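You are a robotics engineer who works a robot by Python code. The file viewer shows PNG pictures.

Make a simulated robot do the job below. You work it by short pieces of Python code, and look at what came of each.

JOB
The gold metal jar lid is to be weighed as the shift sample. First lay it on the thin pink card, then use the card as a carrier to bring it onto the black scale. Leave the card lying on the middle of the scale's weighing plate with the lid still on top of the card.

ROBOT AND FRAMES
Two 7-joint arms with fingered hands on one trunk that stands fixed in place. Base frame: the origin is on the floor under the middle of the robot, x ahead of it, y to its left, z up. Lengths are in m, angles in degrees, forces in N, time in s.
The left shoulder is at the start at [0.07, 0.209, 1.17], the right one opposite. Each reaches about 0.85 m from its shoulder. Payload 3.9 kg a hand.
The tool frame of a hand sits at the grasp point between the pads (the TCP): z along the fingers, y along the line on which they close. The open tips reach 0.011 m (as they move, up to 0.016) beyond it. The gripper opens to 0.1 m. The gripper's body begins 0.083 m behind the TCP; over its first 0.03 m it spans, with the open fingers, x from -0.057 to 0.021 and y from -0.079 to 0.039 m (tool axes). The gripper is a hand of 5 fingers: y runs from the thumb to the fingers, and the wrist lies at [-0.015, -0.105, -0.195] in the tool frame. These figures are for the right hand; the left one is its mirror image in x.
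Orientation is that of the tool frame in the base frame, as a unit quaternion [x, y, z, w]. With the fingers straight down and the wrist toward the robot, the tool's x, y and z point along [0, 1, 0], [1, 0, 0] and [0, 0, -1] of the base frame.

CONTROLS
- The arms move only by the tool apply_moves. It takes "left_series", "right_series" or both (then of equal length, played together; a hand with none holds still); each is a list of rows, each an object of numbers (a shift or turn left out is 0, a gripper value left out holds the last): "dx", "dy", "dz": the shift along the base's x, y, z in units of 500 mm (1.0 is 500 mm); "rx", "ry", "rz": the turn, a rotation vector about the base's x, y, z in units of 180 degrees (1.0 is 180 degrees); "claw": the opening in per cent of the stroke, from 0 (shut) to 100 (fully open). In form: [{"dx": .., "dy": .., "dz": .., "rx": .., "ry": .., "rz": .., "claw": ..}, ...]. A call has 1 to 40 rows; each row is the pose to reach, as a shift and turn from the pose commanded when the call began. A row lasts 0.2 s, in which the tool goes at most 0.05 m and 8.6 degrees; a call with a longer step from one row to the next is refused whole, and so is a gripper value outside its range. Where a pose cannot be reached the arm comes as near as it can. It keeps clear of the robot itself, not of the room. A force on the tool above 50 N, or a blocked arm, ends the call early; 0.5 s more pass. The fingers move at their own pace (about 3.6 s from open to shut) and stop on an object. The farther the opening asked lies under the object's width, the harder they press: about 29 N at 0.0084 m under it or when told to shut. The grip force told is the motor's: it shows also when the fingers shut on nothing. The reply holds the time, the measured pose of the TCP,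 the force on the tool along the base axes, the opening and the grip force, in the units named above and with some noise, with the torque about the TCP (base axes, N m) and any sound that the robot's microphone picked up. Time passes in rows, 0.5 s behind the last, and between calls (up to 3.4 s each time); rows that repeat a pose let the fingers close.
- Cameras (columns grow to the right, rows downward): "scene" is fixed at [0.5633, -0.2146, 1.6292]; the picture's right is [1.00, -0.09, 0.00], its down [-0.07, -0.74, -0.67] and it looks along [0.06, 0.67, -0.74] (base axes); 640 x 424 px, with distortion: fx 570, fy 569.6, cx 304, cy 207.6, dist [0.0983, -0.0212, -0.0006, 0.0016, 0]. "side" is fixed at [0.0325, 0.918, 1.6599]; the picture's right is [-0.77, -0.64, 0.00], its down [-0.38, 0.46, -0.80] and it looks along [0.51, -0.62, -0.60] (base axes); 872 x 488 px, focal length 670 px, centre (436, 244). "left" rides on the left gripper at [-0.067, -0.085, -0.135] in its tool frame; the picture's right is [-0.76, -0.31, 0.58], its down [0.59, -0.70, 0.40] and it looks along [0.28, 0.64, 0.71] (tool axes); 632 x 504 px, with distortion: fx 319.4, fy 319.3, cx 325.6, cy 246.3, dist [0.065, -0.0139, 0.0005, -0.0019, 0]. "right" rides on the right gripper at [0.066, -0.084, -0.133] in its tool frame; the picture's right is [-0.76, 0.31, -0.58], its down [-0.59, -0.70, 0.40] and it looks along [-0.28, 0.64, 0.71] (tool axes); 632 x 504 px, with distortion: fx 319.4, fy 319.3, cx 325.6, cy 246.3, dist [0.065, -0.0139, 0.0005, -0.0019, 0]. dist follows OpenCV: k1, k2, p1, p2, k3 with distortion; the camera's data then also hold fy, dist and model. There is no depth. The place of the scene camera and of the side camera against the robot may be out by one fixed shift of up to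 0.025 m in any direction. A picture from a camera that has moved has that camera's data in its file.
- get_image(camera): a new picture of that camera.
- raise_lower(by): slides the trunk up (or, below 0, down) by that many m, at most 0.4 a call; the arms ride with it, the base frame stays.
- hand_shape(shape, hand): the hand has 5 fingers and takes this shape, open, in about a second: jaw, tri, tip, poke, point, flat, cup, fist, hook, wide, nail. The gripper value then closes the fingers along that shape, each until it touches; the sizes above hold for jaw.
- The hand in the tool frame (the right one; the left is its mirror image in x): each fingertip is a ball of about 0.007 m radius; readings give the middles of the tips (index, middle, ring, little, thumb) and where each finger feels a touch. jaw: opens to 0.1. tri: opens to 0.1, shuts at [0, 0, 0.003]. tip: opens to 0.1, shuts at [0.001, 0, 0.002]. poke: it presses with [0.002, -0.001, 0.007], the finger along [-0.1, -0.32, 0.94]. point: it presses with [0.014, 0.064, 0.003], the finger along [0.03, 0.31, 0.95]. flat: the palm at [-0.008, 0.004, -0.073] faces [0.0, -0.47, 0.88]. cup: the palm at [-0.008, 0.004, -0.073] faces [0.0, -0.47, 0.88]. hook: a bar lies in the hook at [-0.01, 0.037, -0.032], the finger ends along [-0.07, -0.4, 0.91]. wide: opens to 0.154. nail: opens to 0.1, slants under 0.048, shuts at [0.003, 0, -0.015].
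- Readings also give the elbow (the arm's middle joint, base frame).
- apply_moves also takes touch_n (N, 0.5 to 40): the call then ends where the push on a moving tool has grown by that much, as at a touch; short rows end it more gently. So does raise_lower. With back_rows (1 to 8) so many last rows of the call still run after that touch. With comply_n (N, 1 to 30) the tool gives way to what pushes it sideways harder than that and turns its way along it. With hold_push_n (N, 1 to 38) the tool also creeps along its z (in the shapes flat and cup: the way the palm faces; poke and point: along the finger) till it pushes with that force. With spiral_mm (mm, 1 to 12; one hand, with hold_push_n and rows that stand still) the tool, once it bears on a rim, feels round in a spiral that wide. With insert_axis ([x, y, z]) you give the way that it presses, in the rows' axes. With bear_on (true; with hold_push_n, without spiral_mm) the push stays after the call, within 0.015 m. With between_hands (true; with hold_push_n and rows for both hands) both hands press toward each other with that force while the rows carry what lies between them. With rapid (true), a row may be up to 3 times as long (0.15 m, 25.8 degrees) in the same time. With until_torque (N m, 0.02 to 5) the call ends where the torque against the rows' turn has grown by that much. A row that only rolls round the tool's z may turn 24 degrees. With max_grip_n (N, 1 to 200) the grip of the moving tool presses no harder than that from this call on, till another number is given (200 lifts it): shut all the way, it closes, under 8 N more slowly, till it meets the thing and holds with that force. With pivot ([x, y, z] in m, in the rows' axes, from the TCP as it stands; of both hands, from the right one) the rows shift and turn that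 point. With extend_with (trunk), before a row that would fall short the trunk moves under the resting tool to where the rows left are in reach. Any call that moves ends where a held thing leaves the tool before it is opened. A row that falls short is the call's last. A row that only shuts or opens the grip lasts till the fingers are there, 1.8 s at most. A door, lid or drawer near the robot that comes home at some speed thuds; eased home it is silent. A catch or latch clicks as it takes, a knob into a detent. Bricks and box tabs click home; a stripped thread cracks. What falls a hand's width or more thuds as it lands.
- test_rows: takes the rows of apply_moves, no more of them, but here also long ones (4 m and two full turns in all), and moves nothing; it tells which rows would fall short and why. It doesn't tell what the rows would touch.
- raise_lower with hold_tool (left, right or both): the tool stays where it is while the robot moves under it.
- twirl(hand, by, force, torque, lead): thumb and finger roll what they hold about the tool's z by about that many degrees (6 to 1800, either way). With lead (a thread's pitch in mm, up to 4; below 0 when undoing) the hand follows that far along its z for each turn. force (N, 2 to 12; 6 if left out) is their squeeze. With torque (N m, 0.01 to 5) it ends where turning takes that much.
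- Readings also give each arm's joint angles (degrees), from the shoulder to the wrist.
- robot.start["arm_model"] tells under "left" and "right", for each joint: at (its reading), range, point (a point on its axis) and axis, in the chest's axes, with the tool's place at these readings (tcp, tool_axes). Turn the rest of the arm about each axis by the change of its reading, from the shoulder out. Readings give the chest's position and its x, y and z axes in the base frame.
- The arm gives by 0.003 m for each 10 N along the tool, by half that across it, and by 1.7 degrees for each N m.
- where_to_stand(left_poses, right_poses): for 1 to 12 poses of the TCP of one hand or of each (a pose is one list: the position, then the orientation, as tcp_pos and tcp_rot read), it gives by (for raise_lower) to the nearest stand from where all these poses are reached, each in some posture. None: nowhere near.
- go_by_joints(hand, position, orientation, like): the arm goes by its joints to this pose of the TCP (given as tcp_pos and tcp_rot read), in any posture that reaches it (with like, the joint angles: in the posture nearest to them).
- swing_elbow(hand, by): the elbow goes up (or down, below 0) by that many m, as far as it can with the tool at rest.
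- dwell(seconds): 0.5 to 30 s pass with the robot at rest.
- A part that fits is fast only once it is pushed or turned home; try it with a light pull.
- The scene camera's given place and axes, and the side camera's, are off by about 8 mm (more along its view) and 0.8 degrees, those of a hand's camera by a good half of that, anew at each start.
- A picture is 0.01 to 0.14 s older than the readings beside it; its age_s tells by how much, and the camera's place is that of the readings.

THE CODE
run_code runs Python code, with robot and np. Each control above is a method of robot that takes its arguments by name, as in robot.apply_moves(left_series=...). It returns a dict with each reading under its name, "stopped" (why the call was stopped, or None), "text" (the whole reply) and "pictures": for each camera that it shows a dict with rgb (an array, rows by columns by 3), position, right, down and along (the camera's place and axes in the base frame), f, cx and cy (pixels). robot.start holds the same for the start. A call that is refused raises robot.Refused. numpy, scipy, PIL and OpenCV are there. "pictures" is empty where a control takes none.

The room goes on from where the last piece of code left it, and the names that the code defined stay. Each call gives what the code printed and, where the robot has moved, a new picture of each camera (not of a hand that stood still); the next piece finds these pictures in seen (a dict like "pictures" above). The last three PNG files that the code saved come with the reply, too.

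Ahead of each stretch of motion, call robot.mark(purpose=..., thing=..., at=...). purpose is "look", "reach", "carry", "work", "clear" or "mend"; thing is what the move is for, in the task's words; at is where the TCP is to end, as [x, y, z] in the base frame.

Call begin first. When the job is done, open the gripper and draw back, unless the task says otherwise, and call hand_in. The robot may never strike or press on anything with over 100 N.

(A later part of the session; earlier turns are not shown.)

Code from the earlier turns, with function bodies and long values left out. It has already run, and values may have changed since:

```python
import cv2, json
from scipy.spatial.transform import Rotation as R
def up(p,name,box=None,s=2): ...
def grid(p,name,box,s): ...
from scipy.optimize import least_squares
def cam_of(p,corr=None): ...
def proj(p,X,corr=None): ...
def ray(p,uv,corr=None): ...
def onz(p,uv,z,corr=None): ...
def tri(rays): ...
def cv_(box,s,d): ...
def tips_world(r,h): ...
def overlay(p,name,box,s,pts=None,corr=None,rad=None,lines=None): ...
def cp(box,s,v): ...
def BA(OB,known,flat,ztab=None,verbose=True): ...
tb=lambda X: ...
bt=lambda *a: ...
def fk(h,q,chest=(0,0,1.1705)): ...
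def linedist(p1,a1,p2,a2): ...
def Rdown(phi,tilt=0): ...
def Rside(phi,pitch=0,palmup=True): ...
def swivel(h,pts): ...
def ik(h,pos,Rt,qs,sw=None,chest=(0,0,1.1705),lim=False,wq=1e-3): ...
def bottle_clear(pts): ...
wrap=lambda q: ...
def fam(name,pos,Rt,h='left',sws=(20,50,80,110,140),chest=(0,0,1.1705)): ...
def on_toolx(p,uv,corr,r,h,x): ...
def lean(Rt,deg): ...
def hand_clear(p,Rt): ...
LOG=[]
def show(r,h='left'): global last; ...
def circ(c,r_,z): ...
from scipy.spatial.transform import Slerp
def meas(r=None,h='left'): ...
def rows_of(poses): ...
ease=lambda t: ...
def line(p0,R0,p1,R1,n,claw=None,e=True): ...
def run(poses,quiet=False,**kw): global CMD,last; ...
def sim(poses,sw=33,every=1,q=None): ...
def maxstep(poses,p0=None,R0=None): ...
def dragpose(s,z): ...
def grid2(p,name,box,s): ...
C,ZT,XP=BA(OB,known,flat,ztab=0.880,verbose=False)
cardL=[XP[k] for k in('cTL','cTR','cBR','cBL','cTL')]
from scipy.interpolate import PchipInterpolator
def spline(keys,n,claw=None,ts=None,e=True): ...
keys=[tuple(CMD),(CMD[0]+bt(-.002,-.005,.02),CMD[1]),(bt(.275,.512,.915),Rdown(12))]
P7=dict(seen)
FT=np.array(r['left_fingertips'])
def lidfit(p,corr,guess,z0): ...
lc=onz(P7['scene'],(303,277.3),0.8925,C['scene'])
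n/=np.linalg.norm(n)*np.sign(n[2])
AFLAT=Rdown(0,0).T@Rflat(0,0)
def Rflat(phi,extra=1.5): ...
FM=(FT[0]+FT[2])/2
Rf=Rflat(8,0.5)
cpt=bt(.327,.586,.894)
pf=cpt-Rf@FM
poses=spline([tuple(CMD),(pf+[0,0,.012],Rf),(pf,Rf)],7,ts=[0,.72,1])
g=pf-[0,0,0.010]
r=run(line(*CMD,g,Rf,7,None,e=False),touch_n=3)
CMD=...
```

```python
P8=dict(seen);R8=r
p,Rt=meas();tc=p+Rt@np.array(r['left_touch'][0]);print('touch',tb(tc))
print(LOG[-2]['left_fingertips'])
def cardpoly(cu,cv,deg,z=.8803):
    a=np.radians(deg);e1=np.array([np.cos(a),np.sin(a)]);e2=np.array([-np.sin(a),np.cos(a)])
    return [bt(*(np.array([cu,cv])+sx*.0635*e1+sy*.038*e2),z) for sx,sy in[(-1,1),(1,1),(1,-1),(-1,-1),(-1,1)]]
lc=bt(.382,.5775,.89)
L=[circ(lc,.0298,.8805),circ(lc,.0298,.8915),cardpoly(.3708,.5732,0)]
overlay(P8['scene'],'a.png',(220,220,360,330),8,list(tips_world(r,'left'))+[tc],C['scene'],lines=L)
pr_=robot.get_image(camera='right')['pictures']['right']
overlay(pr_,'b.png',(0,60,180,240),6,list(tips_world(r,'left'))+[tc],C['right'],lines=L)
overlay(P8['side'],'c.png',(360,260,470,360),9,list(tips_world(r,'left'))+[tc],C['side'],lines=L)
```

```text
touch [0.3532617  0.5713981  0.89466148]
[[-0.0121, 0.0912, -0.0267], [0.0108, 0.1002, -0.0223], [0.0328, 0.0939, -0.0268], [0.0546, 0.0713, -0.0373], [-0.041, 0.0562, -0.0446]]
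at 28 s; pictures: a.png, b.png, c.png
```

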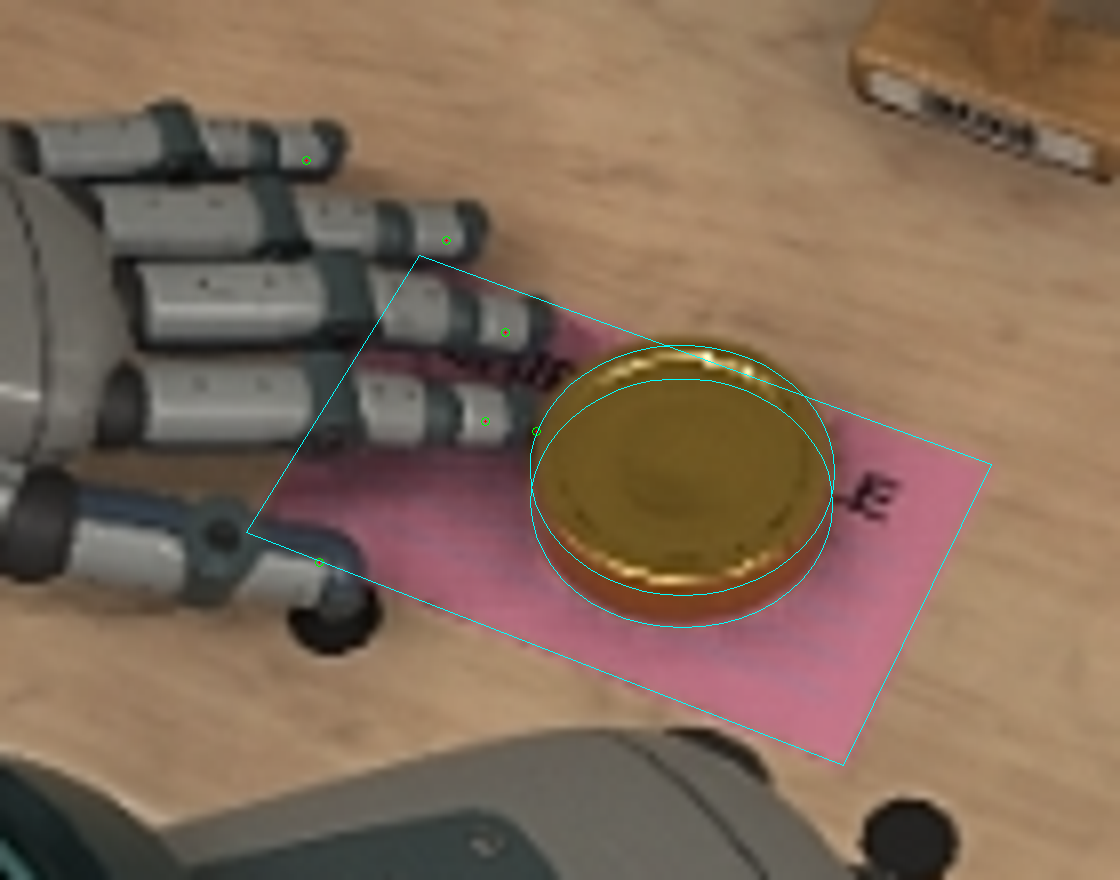

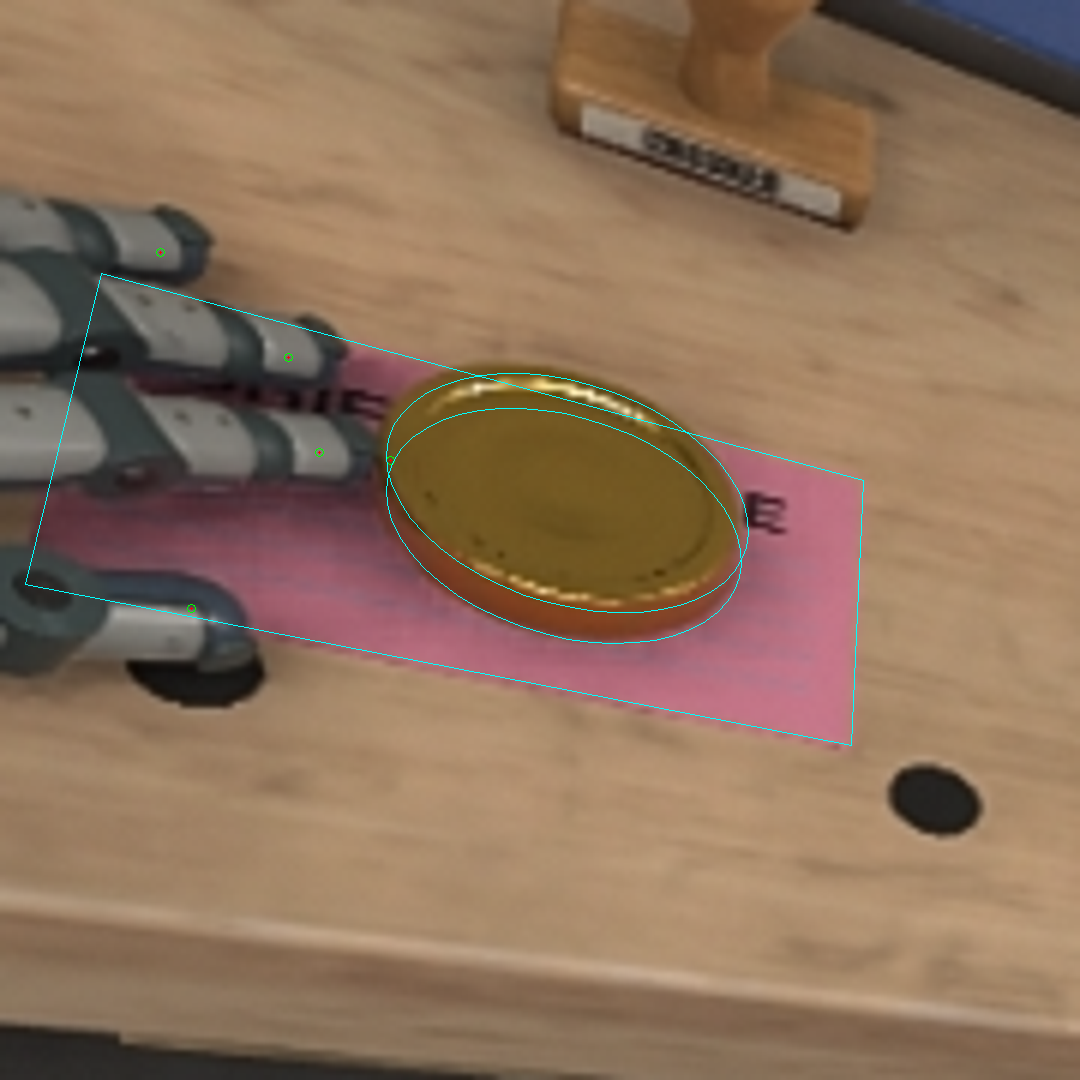

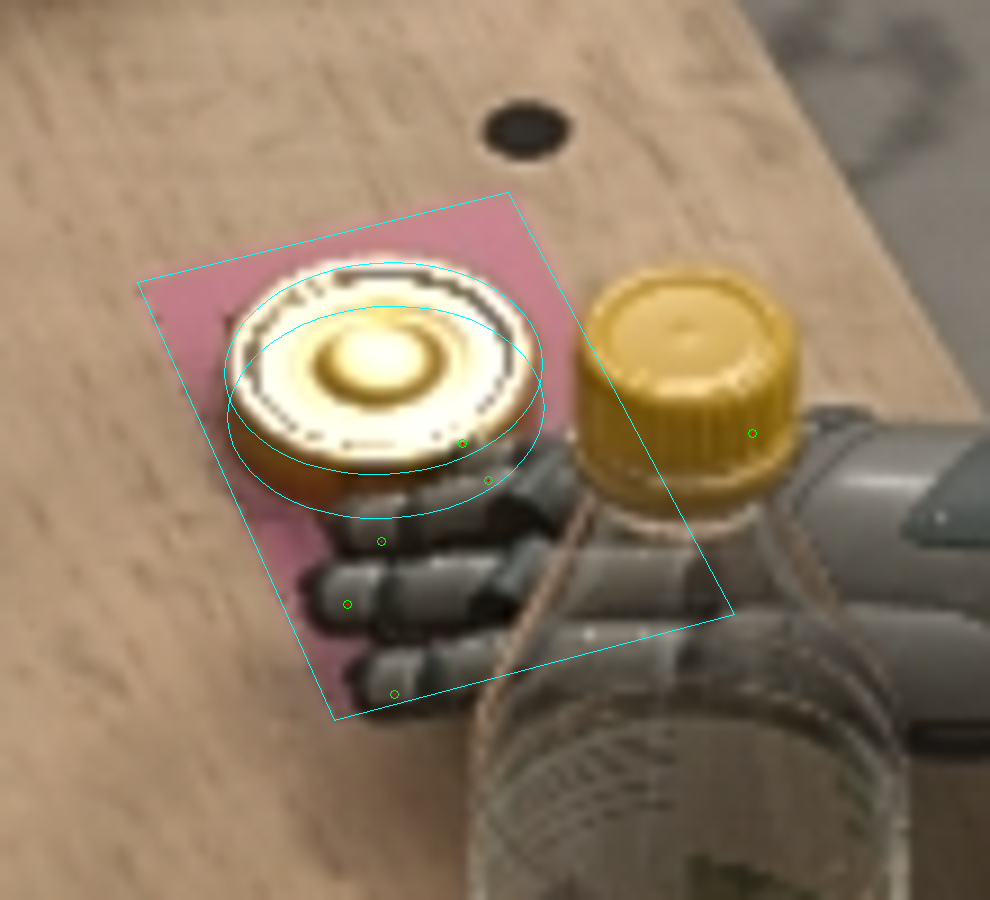

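```python
FT=np.array([[-0.0115,0.0918,-0.0268],[0.0108,0.1002,-0.0223],[0.0328,0.0939,-0.0268],[0.0546,0.0713,-0.0373],[-0.04,0.0564,-0.0455]])
g=CMD[0]+bt(-.008,.003,0.0005)
robot.mark(purpose='reach',thing='thin pink card (its free end, to slide it)',at=[float(x) for x in g-[0,0,.007]])
poses=line(*CMD,g,Rf,3,None,e=False)+line(g,Rf,g-[0,0,.003],Rf,2,None,e=False)
r=run(poses,quiet=True)
g2=g-[0,0,.0095]
r=run(line(*CMD,g2,Rf,6,None,e=False),touch_n=3)
if r['stopped']: CMD=[np.r_[g[:2],r['left_tcp_pos'][2]],Rf]
print(tb(tips_world(r,'left')).round(4))
```

```text
stopped None [0.2589 0.5334 0.8432] [0.2, 1.1, 0.0] 0.0001 0.1
stopped stopped in row 6 (left hand): the force on the tool changed by as much as was asked; the commanded pose now lies on the row's line, as far along as the tool got t 31.6
 tcp [0.4912, 0.3303, 0.8418] uvz [0.2593 0.5321 0.8418] rot [0.651, 0.749, 0.118, 0.027]
  left_wrist_force [1.0, 1.0, 2.4]
  left_torque [0.04, -0.23, 0.03]
  left_grip_width 0.093
  left_gripper_force 0.0
  left_shape flat
  left_fingertips [[-0.0115, 0.0924, -0.0271], [0.011, 0.1019, -0.0227], [0.0328, 0.0939, -0.0268], [0.0546, 0.0713, -0.0373], [-0.039, 0.0566, -0.0463]]
  left_touch [[-0.012, 0.0908, -0.0219], [0.0102, 0.1007, -0.0172], None, None, None]
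  left_joint angles [139.8, 68.1, 3.3, 126.6, -3.1, 54.7, -90.6]
  left_elbow [0.1629, 0.4766, 1.2355]
  left joints allow a turn about the tool's z of [350.0, -300.0]
  trunk travel left (down, up) [-0.812, 0.028]
  chest position [-0.0004, -0.0007, 1.1703]
  stopped in row 6 (left hand) the force on the tool changed by as much as was asked; the commanded pose now lies on the row's line, as far along as the tool got
 swivel 58 bottle 0.047
[[0.3356 0.5721 0.8864]
 [0.3294 0.5961 0.8867]
 [0.3092 0.6073 0.8914]
 [0.2771 0.6085 0.8993]
 [0.3231 0.5253 0.8943]]
at 32 s; pictures: scene, left, side
```

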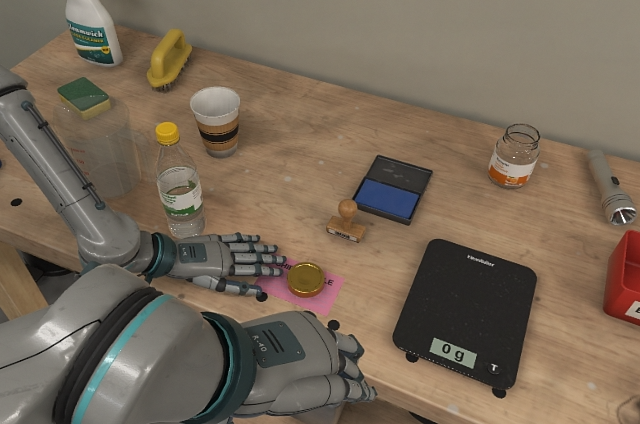

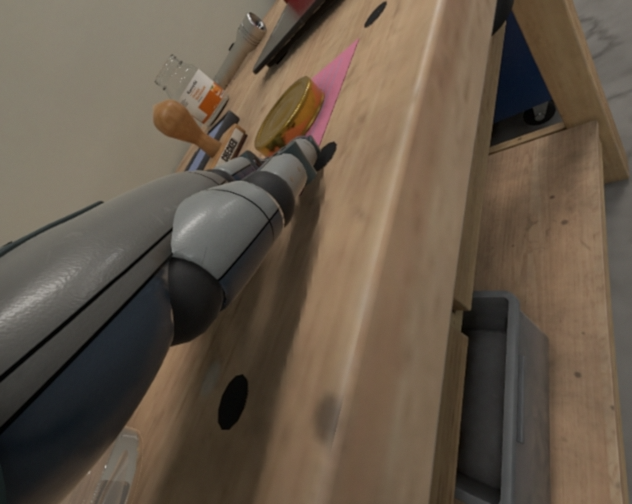

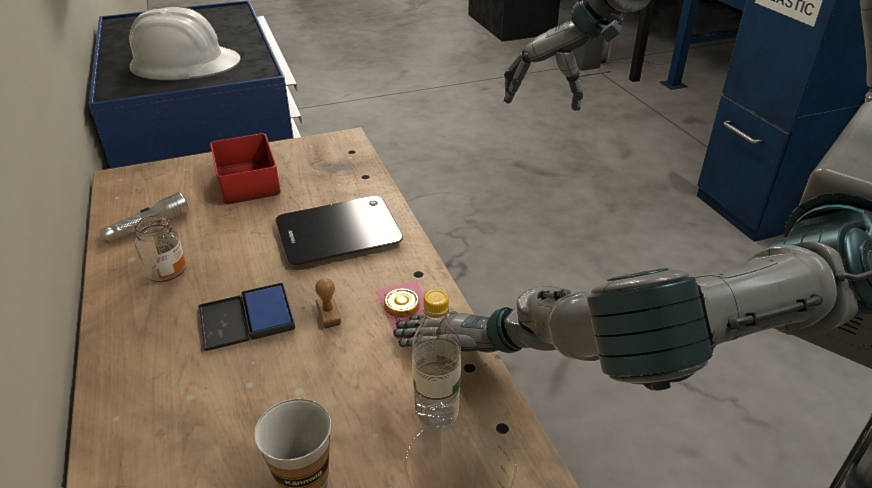

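```python
FMID=(FT[0]+FT[1])/2
E0=CMD[0]+Rf@FMID;E1=bt(.385,.484,E0[2])
def drag2(s):
    Rt=Rflat(8+35*s,0.5);return (E0+(E1-E0)*s-Rt@FMID,Rt,None)
sim([drag2(s) for s in np.linspace(0,1,5)],58)
print(robot.test_rows(left_series=rows_of([drag2(s) for s in np.linspace(0,1,9)]))['text'])
robot.mark(purpose='work',thing='thin pink card (slide its end over the bench edge)',at=[float(x) for x in drag2(1)[0]])
r=run([drag2(0.35*ease(i/8)) for i in range(1,9)],hold_push_n=4,insert_axis=[0,0,-1])
print(tb(tips_world(r,'left')).round(4))
pr_=robot.get_image(camera='right')['pictures']['right']
overlay(pr_,'b.png',(0,60,240,300),4,list(tips_world(r,'left')),C['right'],lines=L)
```

```text
0 [0.258 0.532 0.842] [141.  68.   3. 127.  -2.  54. -92.] err 0.0 bot 0.046 0.038
1 [0.281 0.497 0.842] [125.  59.  20. 128.   0.  72. -88.] err 0.0 bot 0.099 0.079
2 [0.304 0.463 0.842] [115.  48.  32. 126.   6.  87. -84.] err 0.0 bot 0.095 0.118
3 [0.329 0.43  0.842] [110.  37.  40. 120.  13.  98. -81.] err 0.0 bot 0.111 0.154
4 [0.355 0.4   0.842] [106.  27.  46. 112.  21. 106. -80.] err 0.0 bot 0.134 0.186
every row is in reach
left fingertips at the last pose, as now bent (base frame): [[0.581, 0.214, 0.883], [0.573, 0.238, 0.884], [0.552, 0.248, 0.889], [0.52, 0.246, 0.898], [0.573, 0.166, 0.89]]
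stopped None t 33.7
 tcp [0.4933, 0.2727, 0.8398] uvz [0.29   0.4833 0.8398] rot [0.564, 0.817, 0.119, 0.016]
  left_wrist_force [0.4, 1.5, 5.2]
  left_torque [0.06, -0.45, 0.13]
  left_grip_width 0.093
  left_gripper_force 0.0
  left_shape flat
  left_fingertips [[-0.0115, 0.0924, -0.0271], [0.011, 0.1019, -0.0227], [0.0328, 0.0939, -0.0268], [0.0546, 0.0713, -0.0373], [-0.039, 0.0566, -0.0463]]
  left_touch [[-0.0116, 0.0911, -0.0214], [0.0105, 0.1009, -0.0172], None, None, None]
  left_joint angles [122.8, 50.5, 21.7, 127.5, 3.1, 77.4, -80.7]
  left_elbow [0.2475, 0.4251, 1.252]
  left joints allow a turn about the tool's z of [310.0, -300.0]
  trunk travel left (down, up) [-0.812, 0.028]
  chest position [-0.0007, -0.0008, 1.1703]
 swivel 53 bottle 0.102
[[0.3554 0.5392 0.8845]
 [0.3441 0.5613 0.8847]
 [0.3219 0.5678 0.8893]
 [0.2903 0.5619 0.8971]
 [0.3535 0.4909 0.8926]]
at 34 s; pictures: scene, left, side, b.png
```

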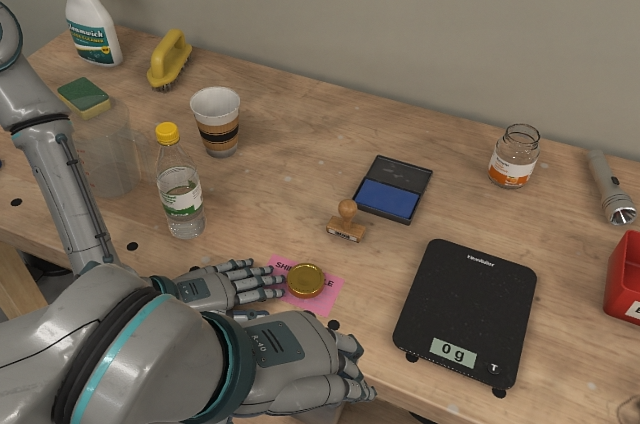

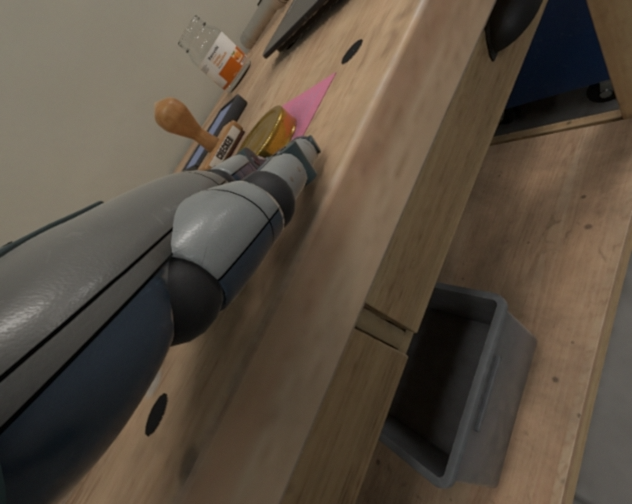

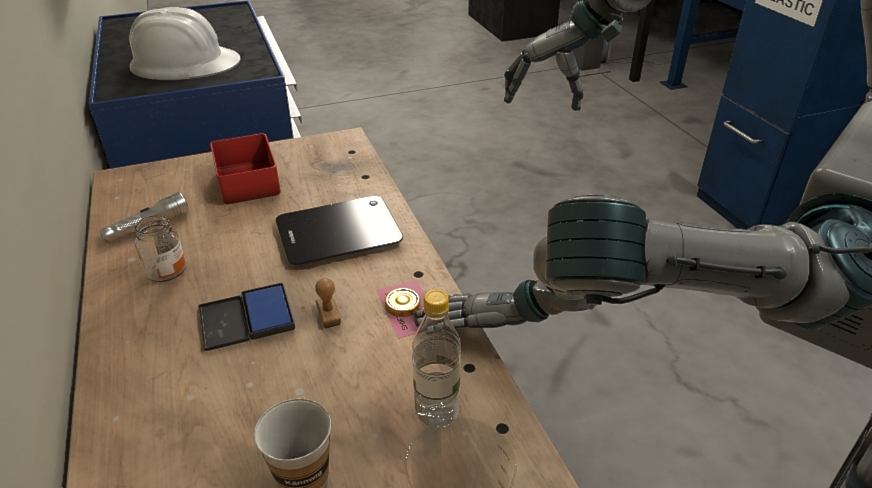

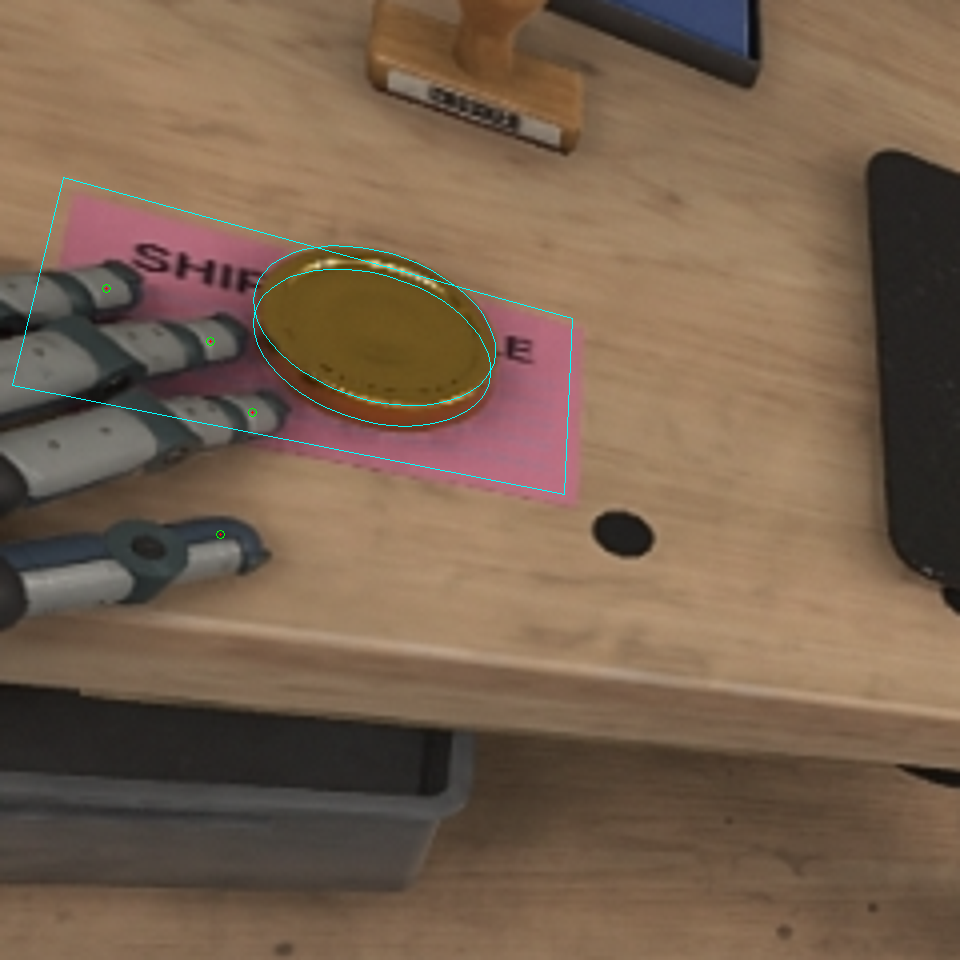

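```python
P9=dict(seen);R9=r
CMD=[np.r_[CMD[0][:2],0.8385],CMD[1]]
Rf=CMD[1]
def atidx(u,v,z,Rt): return bt(u,v,z)-Rt@FT[0]
keys=[tuple(CMD),(atidx(.349,.540,.896,Rf),Rf),(atidx(.333,.585,.902,Rf),Rf),(atidx(.331,.616,.897,Rf),Rf),(atidx(.331,.617,.8905,Rf),Rf)]
poses=spline(keys,11,ts=[0,.22,.52,.82,1]);print(maxstep(poses));sim(poses,55,3)
robot.mark(purpose='mend',thing='thin pink card (fingertip behind its far edge)',at=[float(x) for x in atidx(.331,.617,.886,Rf)])
r=run(poses)
print(tb(tips_world(r,'left')).round(4),tb(CMD[0]))
pr_=robot.get_image(camera='right')['pictures']['right']
L=[circ(lc,.0298,.8805),circ(lc,.0298,.8915),cardpoly(.3740,.5702,0.8)]
overlay(pr_,'b.png',(0,40,240,280),4,list(tips_world(r,'left')),C['right'],lines=L)
overlay(seen['side'],'c.png',(350,260,470,380),8,list(tips_world(r,'left')),C['side'],lines=L)
```

```text
(np.float64(0.022493576955647104), np.float64(8.872065465675133e-15))
0 [0.288 0.482 0.843] [123.  53.  22. 128.   3.  77. -84.] err 0.0 bot 0.103 0.093
3 [0.278 0.496 0.856] [129.  56.  18. 129.   5.  75. -85.] err 0.0 bot 0.102 0.078
6 [0.265 0.549 0.857] [136.  62.  10. 125.   6.  65. -88.] err 0.0 bot 0.049 0.04
9 [0.265 0.562 0.85 ] [135.  62.  11. 122.   6.  63. -88.] err 0.0 bot 0.039 0.03
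10 [0.265 0.562 0.847] [134.  62.  11. 122.   5.  63. -88.] err 0.0 bot 0.039 0.03
stopped None t 36.2
 tcp [0.5108, 0.3527, 0.8476] uvz [0.265  0.5613 0.8476] rot [0.567, 0.816, 0.115, 0.01]
  left_wrist_force [0.2, -0.9, -0.2]
  left_torque [-0.01, 0.01, 0.0]
  left_grip_width 0.0
  left_gripper_force 0.0
  left_shape flat
  left_fingertips [[-0.0117, 0.0928, -0.0278], [0.01, 0.1021, -0.0232], [0.0328, 0.0939, -0.0268], [0.0546, 0.0713, -0.0373], [-0.039, 0.0566, -0.0463]]
  left_joint angles [134.1, 63.0, 11.2, 122.3, 5.8, 62.9, -88.9]
  left_elbow [0.19, 0.4621, 1.2424]
  left joints allow a turn about the tool's z of [290.0, -300.0]
  trunk travel left (down, up) [-0.812, 0.028]
  chest position [0.001, -0.0002, 1.1696]
 swivel 56 bottle 0.039
[[0.3317 0.6172 0.8918]
 [0.3209 0.6388 0.8916]
 [0.298  0.646  0.8961]
 [0.2664 0.6403 0.9043]
 [0.3292 0.5689 0.8995]] [0.26501697 0.56163469 0.84738791]
at 36 s; pictures: scene, left, side, b.png, c.png
```

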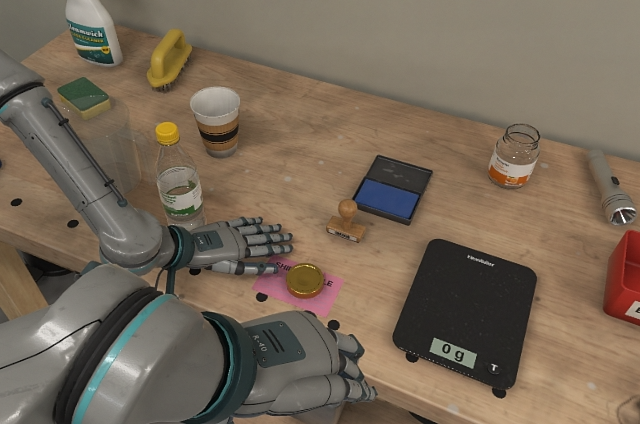

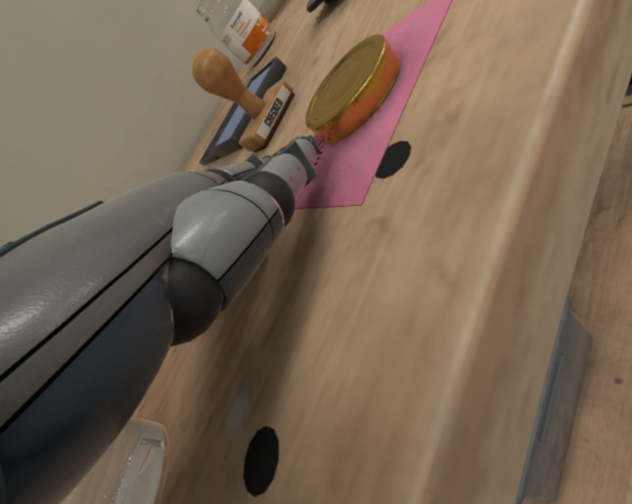

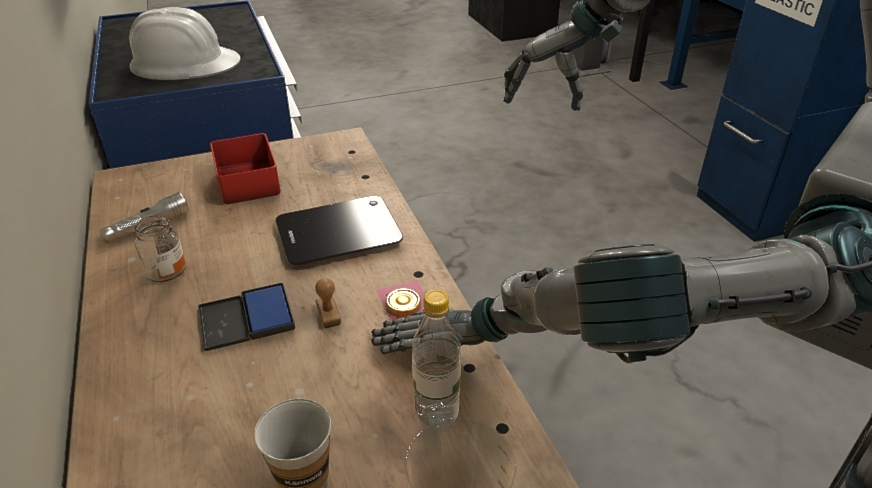

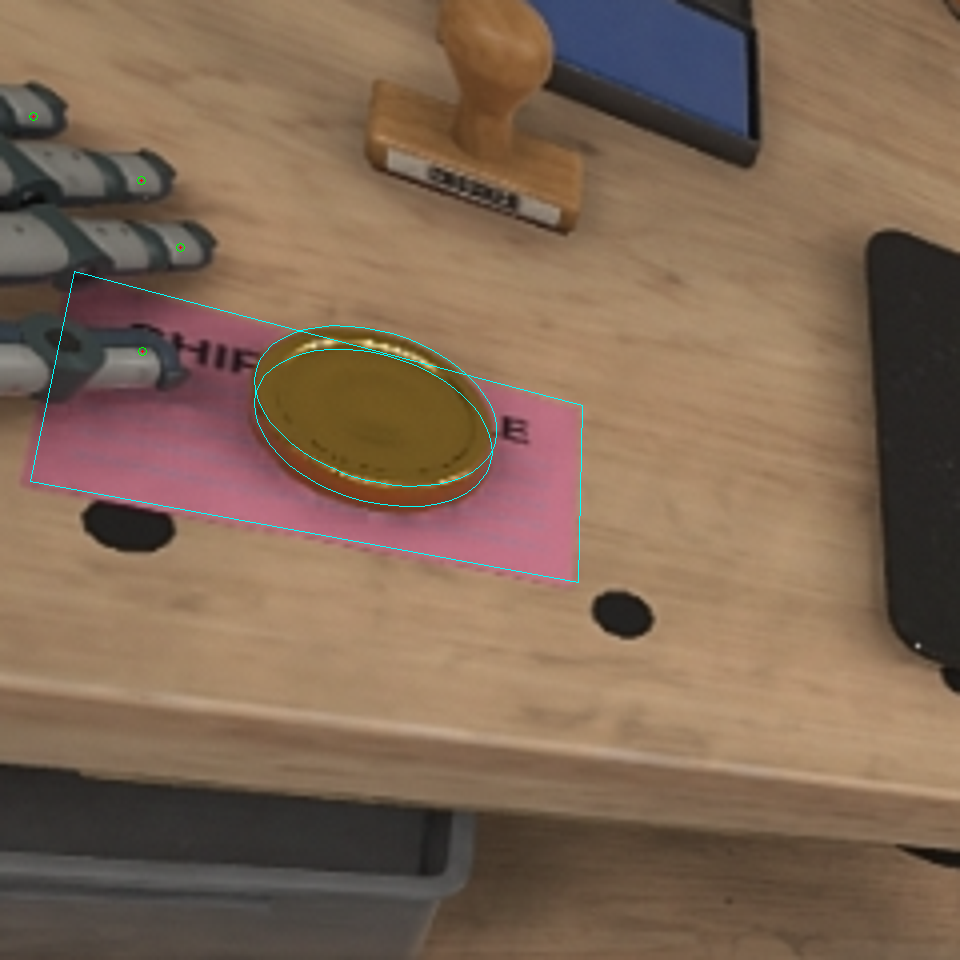

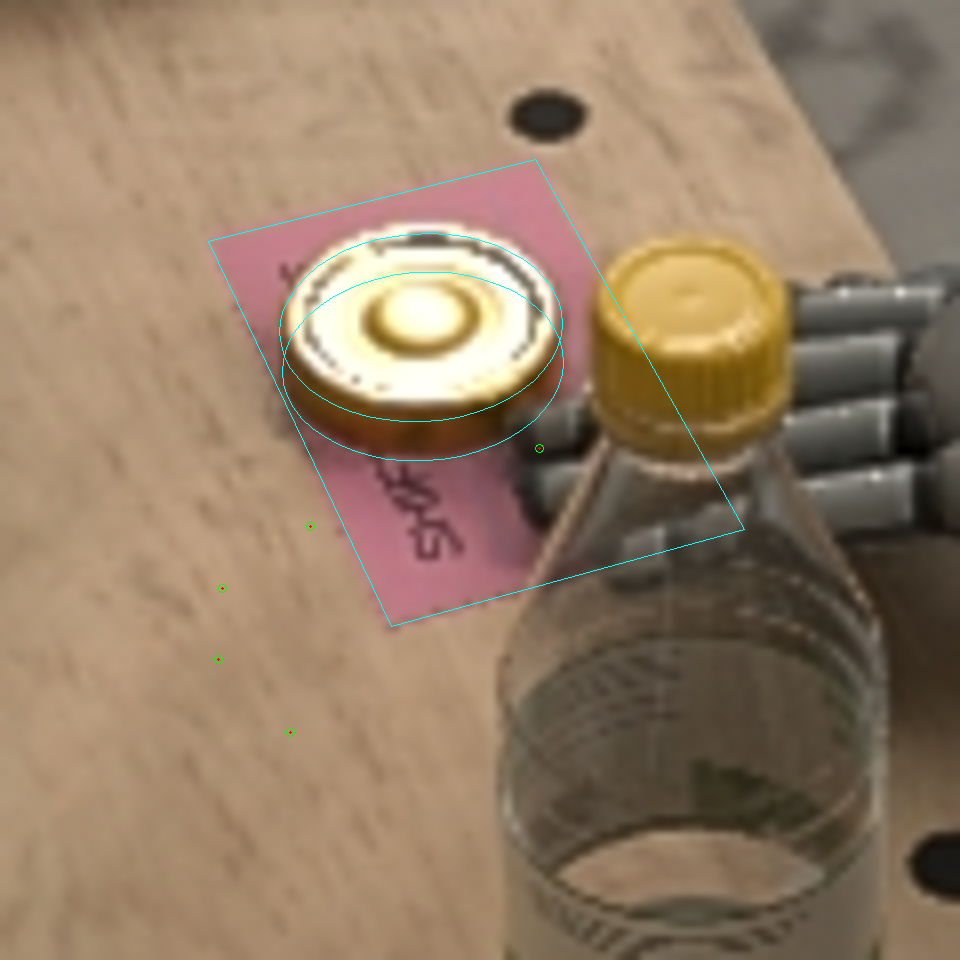

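```python
P10=dict(seen);R10=r
g=CMD[0].copy();g[2]=0.8412
g1=g+bt(0.004,-0.036,0)
robot.mark(purpose='work',thing='thin pink card (draw it by its far edge to the bench edge)',at=[float(x) for x in g+bt(.03,-.12,0)])
r=run(line(*CMD,g,Rf,3),quiet=True)
r=run([(g,Rf,None)]+line(g,Rf,g1,Rf,8),hold_push_n=2,insert_axis=[0,0,-1])
print(tb(tips_world(r,'left')).round(4))
pr_=robot.get_image(camera='right')['pictures']['right']
overlay(pr_,'b.png',(0,40,240,280),4,list(tips_world(r,'left')),C['right'],lines=L)
```

```text
stopped None [0.2651 0.5614 0.8422] [0.4, 0.7, -1.1] 0.0 0.1
stopped None t 39.3
 tcp [0.4958, 0.32, 0.8427] uvz [0.2685 0.5255 0.8427] rot [0.565, 0.817, 0.117, 0.013]
  left_wrist_force [0.4, 0.2, 3.4]
  left_torque [0.11, -0.31, 0.06]
  left_grip_width 0.0931
  left_gripper_force 0.0
  left_shape flat
  left_fingertips [[-0.0116, 0.0927, -0.0291], [0.0102, 0.1015, -0.0219], [0.0328, 0.0939, -0.0268], [0.0546, 0.0713, -0.0373], [-0.039, 0.0566, -0.0463]]
  left_touch [[-0.0126, 0.091, -0.0215], [0.0101, 0.101, -0.0174], None, None, None]
  left_joint angles [129.5, 58.5, 14.2, 126.1, 2.1, 69.8, -84.1]
  left_elbow [0.2089, 0.4554, 1.2488]
  left joints allow a turn about the tool's z of [300.0, -300.0]
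  trunk travel left (down, up) [-0.812, 0.028]
  chest position [0.0005, -0.0004, 1.1696]
 swivel 54 bottle 0.072
[[0.3344 0.5812 0.8888]
 [0.3233 0.603  0.886 ]
 [0.3007 0.6102 0.8917]
 [0.2691 0.6043 0.8997]
 [0.3323 0.5332 0.895 ]]
at 39 s; pictures: scene, left, side, b.png
```

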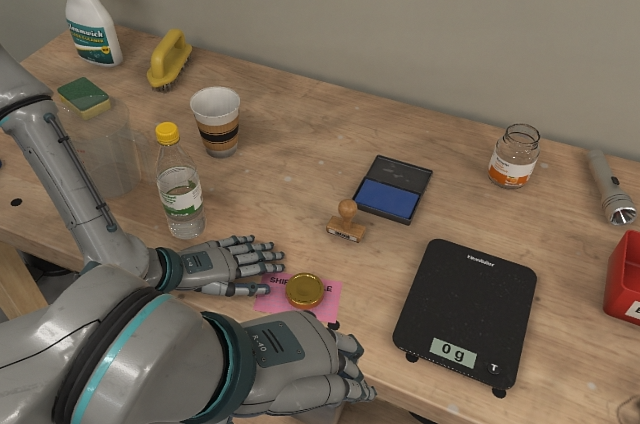

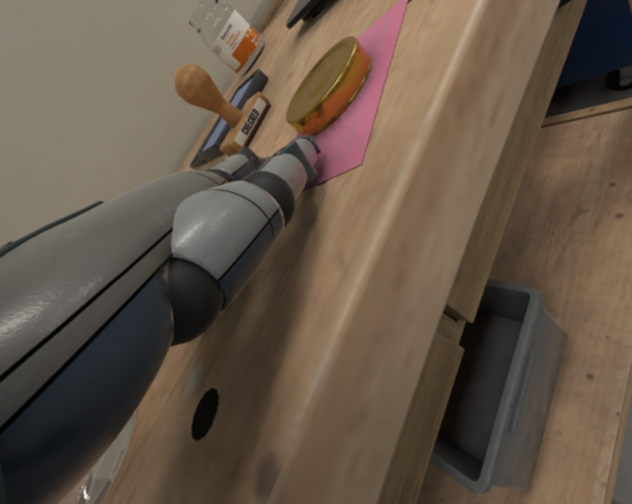

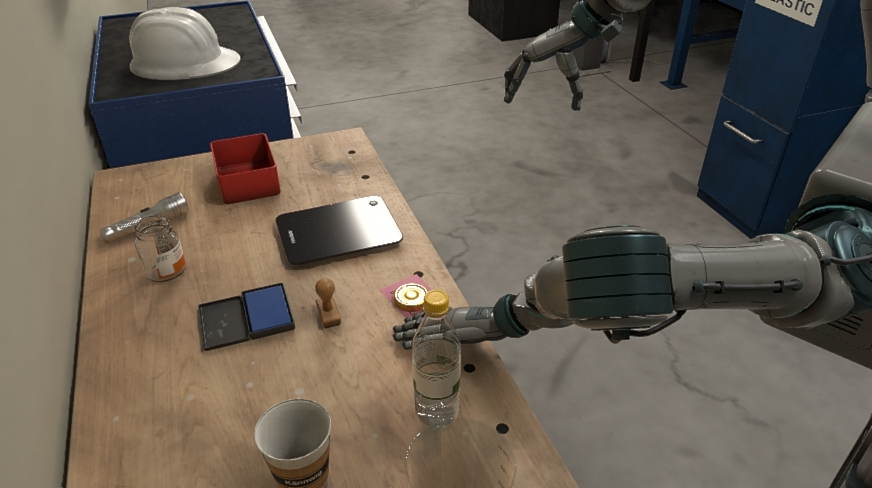

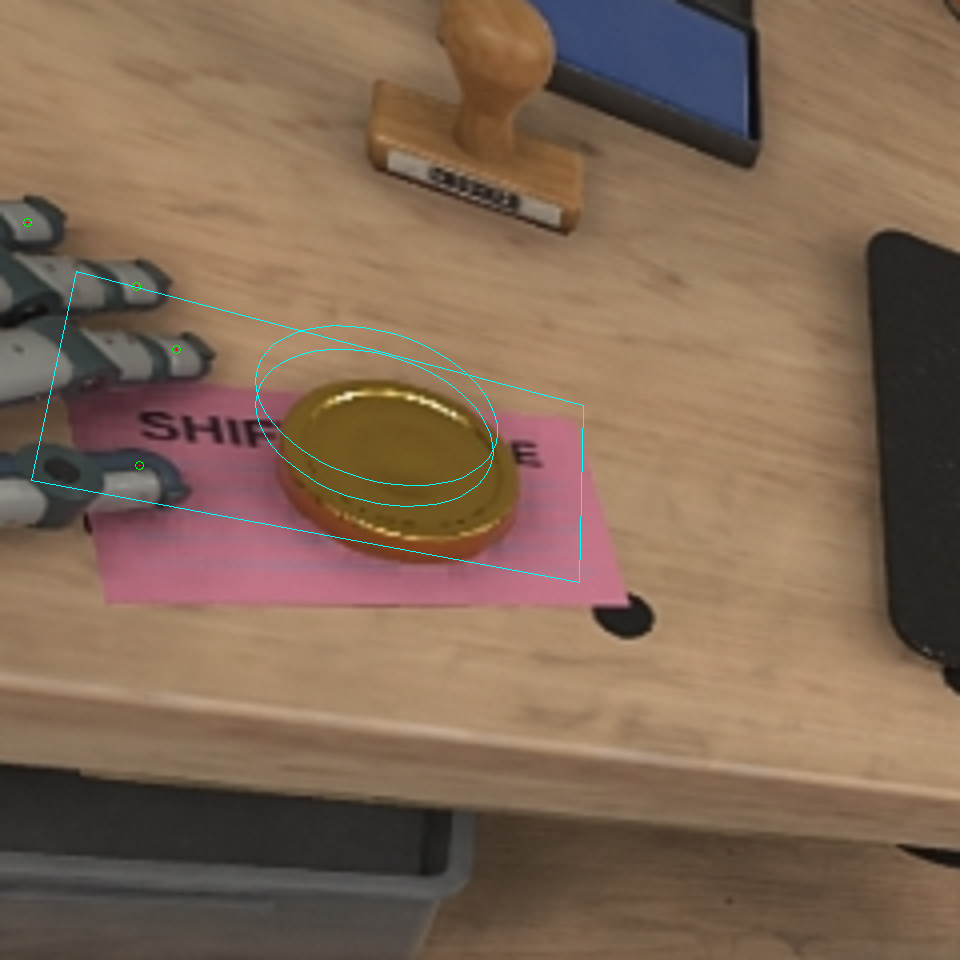

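```python
CC=dict(TL=(-1,1),TR=(1,1),BR=(1,-1),BL=(-1,-1))
def cpt_(x,loc,z):
    a=np.radians(x[2]);return bt(x[0]+loc[0]*np.cos(a)-loc[1]*np.sin(a),x[1]+loc[0]*np.sin(a)+loc[1]*np.cos(a),z)
def cardfit(items,z=.8803,x0=(.38,.55,10)):
    def res(x): return np.concatenate([proj(p,cpt_(x,np.array(CC[k])*[.0635,.038],z),C[c])-uv for c,p,k,uv in items])
    s=least_squares(res,x0,x_scale=[.01,.01,1]);print('card',s.x.round(4),'res',s.fun.round(1));return s.x
def incard(x,X):
    d=tb(X)[:2]-x[:2];a=np.radians(x[2]);return (np.array([d[0]*np.cos(a)+d[1]*np.sin(a)+.0635,-d[0]*np.sin(a)+d[1]*np.cos(a)+.038])*1000).round(1)
x=cardfit([('right',pr_,k,cp((0,40),4,v)) for k,v in dict(BL=(106,602),BR=(629,605),TR=(579,419)).items()])
lc=onz(pr_,cp((0,40),4,(400,459)),.8925,C['right'])
print('lid',tb(lc),incard(x,lc),'tips',[incard(x,w) for w in tips_world(r,'left')])
def pushsim(x,f0,path,rho,com=(.0075,.006)):
    x=np.array(x,float);f=np.array(f0,float)
    for d in path:
        for i in range(100):
            dv=np.array(d)/100;c=tb(cpt_(x,com,0))[:2];r_=f-c;pp=np.array([-r_[1],r_[0]])
            F=np.linalg.solve(np.eye(2)+np.outer(pp,pp)/rho**2,dv);w=pp@F/rho**2
            rc=x[:2]-c;x[:2]+=F+w*np.array([-rc[1],rc[0]]);x[2]+=np.degrees(w);f+=dv
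    return x
for rho in(.04,.05,.06,.073): print(rho,pushsim([.3728,.5695,.8],[.330,.607],[(.003,-.029)],rho).round(4))
```

```text
card [ 0.3824  0.5494 13.7054] res [ 0.3 -0.4  0.2  0.2 -0.7  0.4]
lid [0.38752703 0.55761459 0.8925    ] [70.4 44.8] tips [array([24.4, 80.3]), array([ 18.7, 104.1]), array([ -1.5, 116.4]), array([-33.6, 118.2]), array([10.9, 34.2])]
0.04 [ 0.3848  0.5544 17.5355]
0.05 [ 0.3836  0.552  14.86  ]
0.06 [ 0.3826  0.55   12.5538]
0.073 [ 0.3813  0.5479 10.1383]
at 39 s; pictures: none, as the robot has not moved
```

```python
f0=tb(cpt_(x,(.0244-.0635,.038),0))[:2]
def arc(Ltot,a0,a1,n): return [(Ltot/n*np.sin(np.radians(a)),-Ltot/n*np.cos(np.radians(a))) for a in np.linspace(a0,a1,n)]
for Lt,a0,a1 in[(.09,10,30),(.10,10,35),(.11,10,40),(.10,0,30),(.11,15,50),(.12,15,50)]:
    path=arc(Lt,a0,a1,10);y=pushsim(x,f0,path,.056)
    print(Lt,a0,a1,y.round(4),'finger',(f0+np.sum(path,0)).round(3),'lid v',tb(cpt_(y,(.007,.007),0))[1].round(3),'pinch',tb(cpt_(y,(-.0485,0),0)).round(3),'TL,BL v',[tb(cpt_(y,(-.0635,s*.038),0))[1].round(3) for s in(1,-1)])
```

```text
0.09 10 30 [ 0.4193  0.5049 56.7949] finger [0.366 0.493] lid v 0.515 pinch [0.393 0.464 0.   ] TL,BL v [np.float64(0.473), np.float64(0.431)]
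0.1 10 35 [ 0.4254  0.5018 61.5509] finger [0.373 0.486] lid v 0.511 pinch [0.402 0.459 0.   ] TL,BL v [np.float64(0.464), np.float64(0.428)]
0.11 10 40 [ 0.4318  0.4993 66.2991] finger [0.381 0.479] lid v 0.508 pinch [0.412 0.455 0.   ] TL,BL v [np.float64(0.456), np.float64(0.426)]
0.1 0 30 [ 0.4124  0.5    63.7221] finger [0.361 0.482] lid v 0.509 pinch [0.391 0.457 0.   ] TL,BL v [np.float64(0.46), np.float64(0.426)]
0.11 15 50 [ 0.4451  0.5034 62.749 ] finger [0.393 0.486] lid v 0.513 pinch [0.423 0.46  0.   ] TL,BL v [np.float64(0.464), np.float64(0.43)]
0.12 15 50 [ 0.4485  0.5001 68.4026] finger [0.399 0.478] lid v 0.509 pinch [0.431 0.455 0.   ] TL,BL v [np.float64(0.455), np.float64(0.427)]
at 39 s; pictures: none, as the robot has not moved
```

```python
CMD[0][2]=0.8418
def stroke(path,n,dz=0):
    cum=np.r_[[[0,0]],np.cumsum(path,0)];ts=np.linspace(0,1,len(cum));out=[]
    for i in range(1,n+1):
        t=.5*ease(i/n)+.5*i/n
        out.append((CMD[0]+bt(np.interp(t,ts,cum[:,0]),np.interp(t,ts,cum[:,1]),dz*t),CMD[1],None))
    return out
path=arc(.07,15,30,7);print(pushsim(x,f0,path,.056))
r=run(stroke(path,13),hold_push_n=2,insert_axis=[0,0,-1])
print(tb(tips_world(r,'left')).round(4))
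pr_=robot.get_image(camera='right')['pictures']['right']
edge=[bt(u,.471,.880) for u in np.linspace(.25,.8,20)]
overlay(pr_,'b.png',(0,80,240,320),4,list(tips_world(r,'left')),C['right'],lines=[edge])
```

```text
[ 0.41666894  0.51365544 45.27723022]
stopped None t 42.4
 tcp [0.4879, 0.2503, 0.8434] uvz [0.2966 0.4612 0.8434] rot [0.566, 0.816, 0.116, 0.011]
  left_wrist_force [-0.1, 0.8, 0.6]
  left_torque [0.01, -0.09, 0.03]
  left_grip_width 0.0931
  left_gripper_force 0.1
  left_shape flat
  left_fingertips [[-0.0115, 0.092, -0.0268], [0.0106, 0.1014, -0.0213], [0.0328, 0.0939, -0.0268], [0.0546, 0.0713, -0.0373], [-0.039, 0.0566, -0.0463]]
  left_touch [None, [0.0099, 0.0996, -0.0156], None, None, None]
  left_joint angles [122.3, 46.1, 23.3, 128.9, 5.3, 79.9, -79.2]
  left_elbow [0.2607, 0.4068, 1.2572]
  left joints allow a turn about the tool's z of [310.0, -300.0]
  trunk travel left (down, up) [-0.812, 0.028]
  chest position [0.0008, -0.0004, 1.1696]
 swivel 52 bottle 0.107
[[0.3624 0.5169 0.8867]
 [0.3514 0.539  0.8858]
 [0.3293 0.5459 0.8921]
 [0.2977 0.5401 0.9003]
 [0.3606 0.4689 0.8954]]
at 42 s; pictures: scene, left, side, b.png
```

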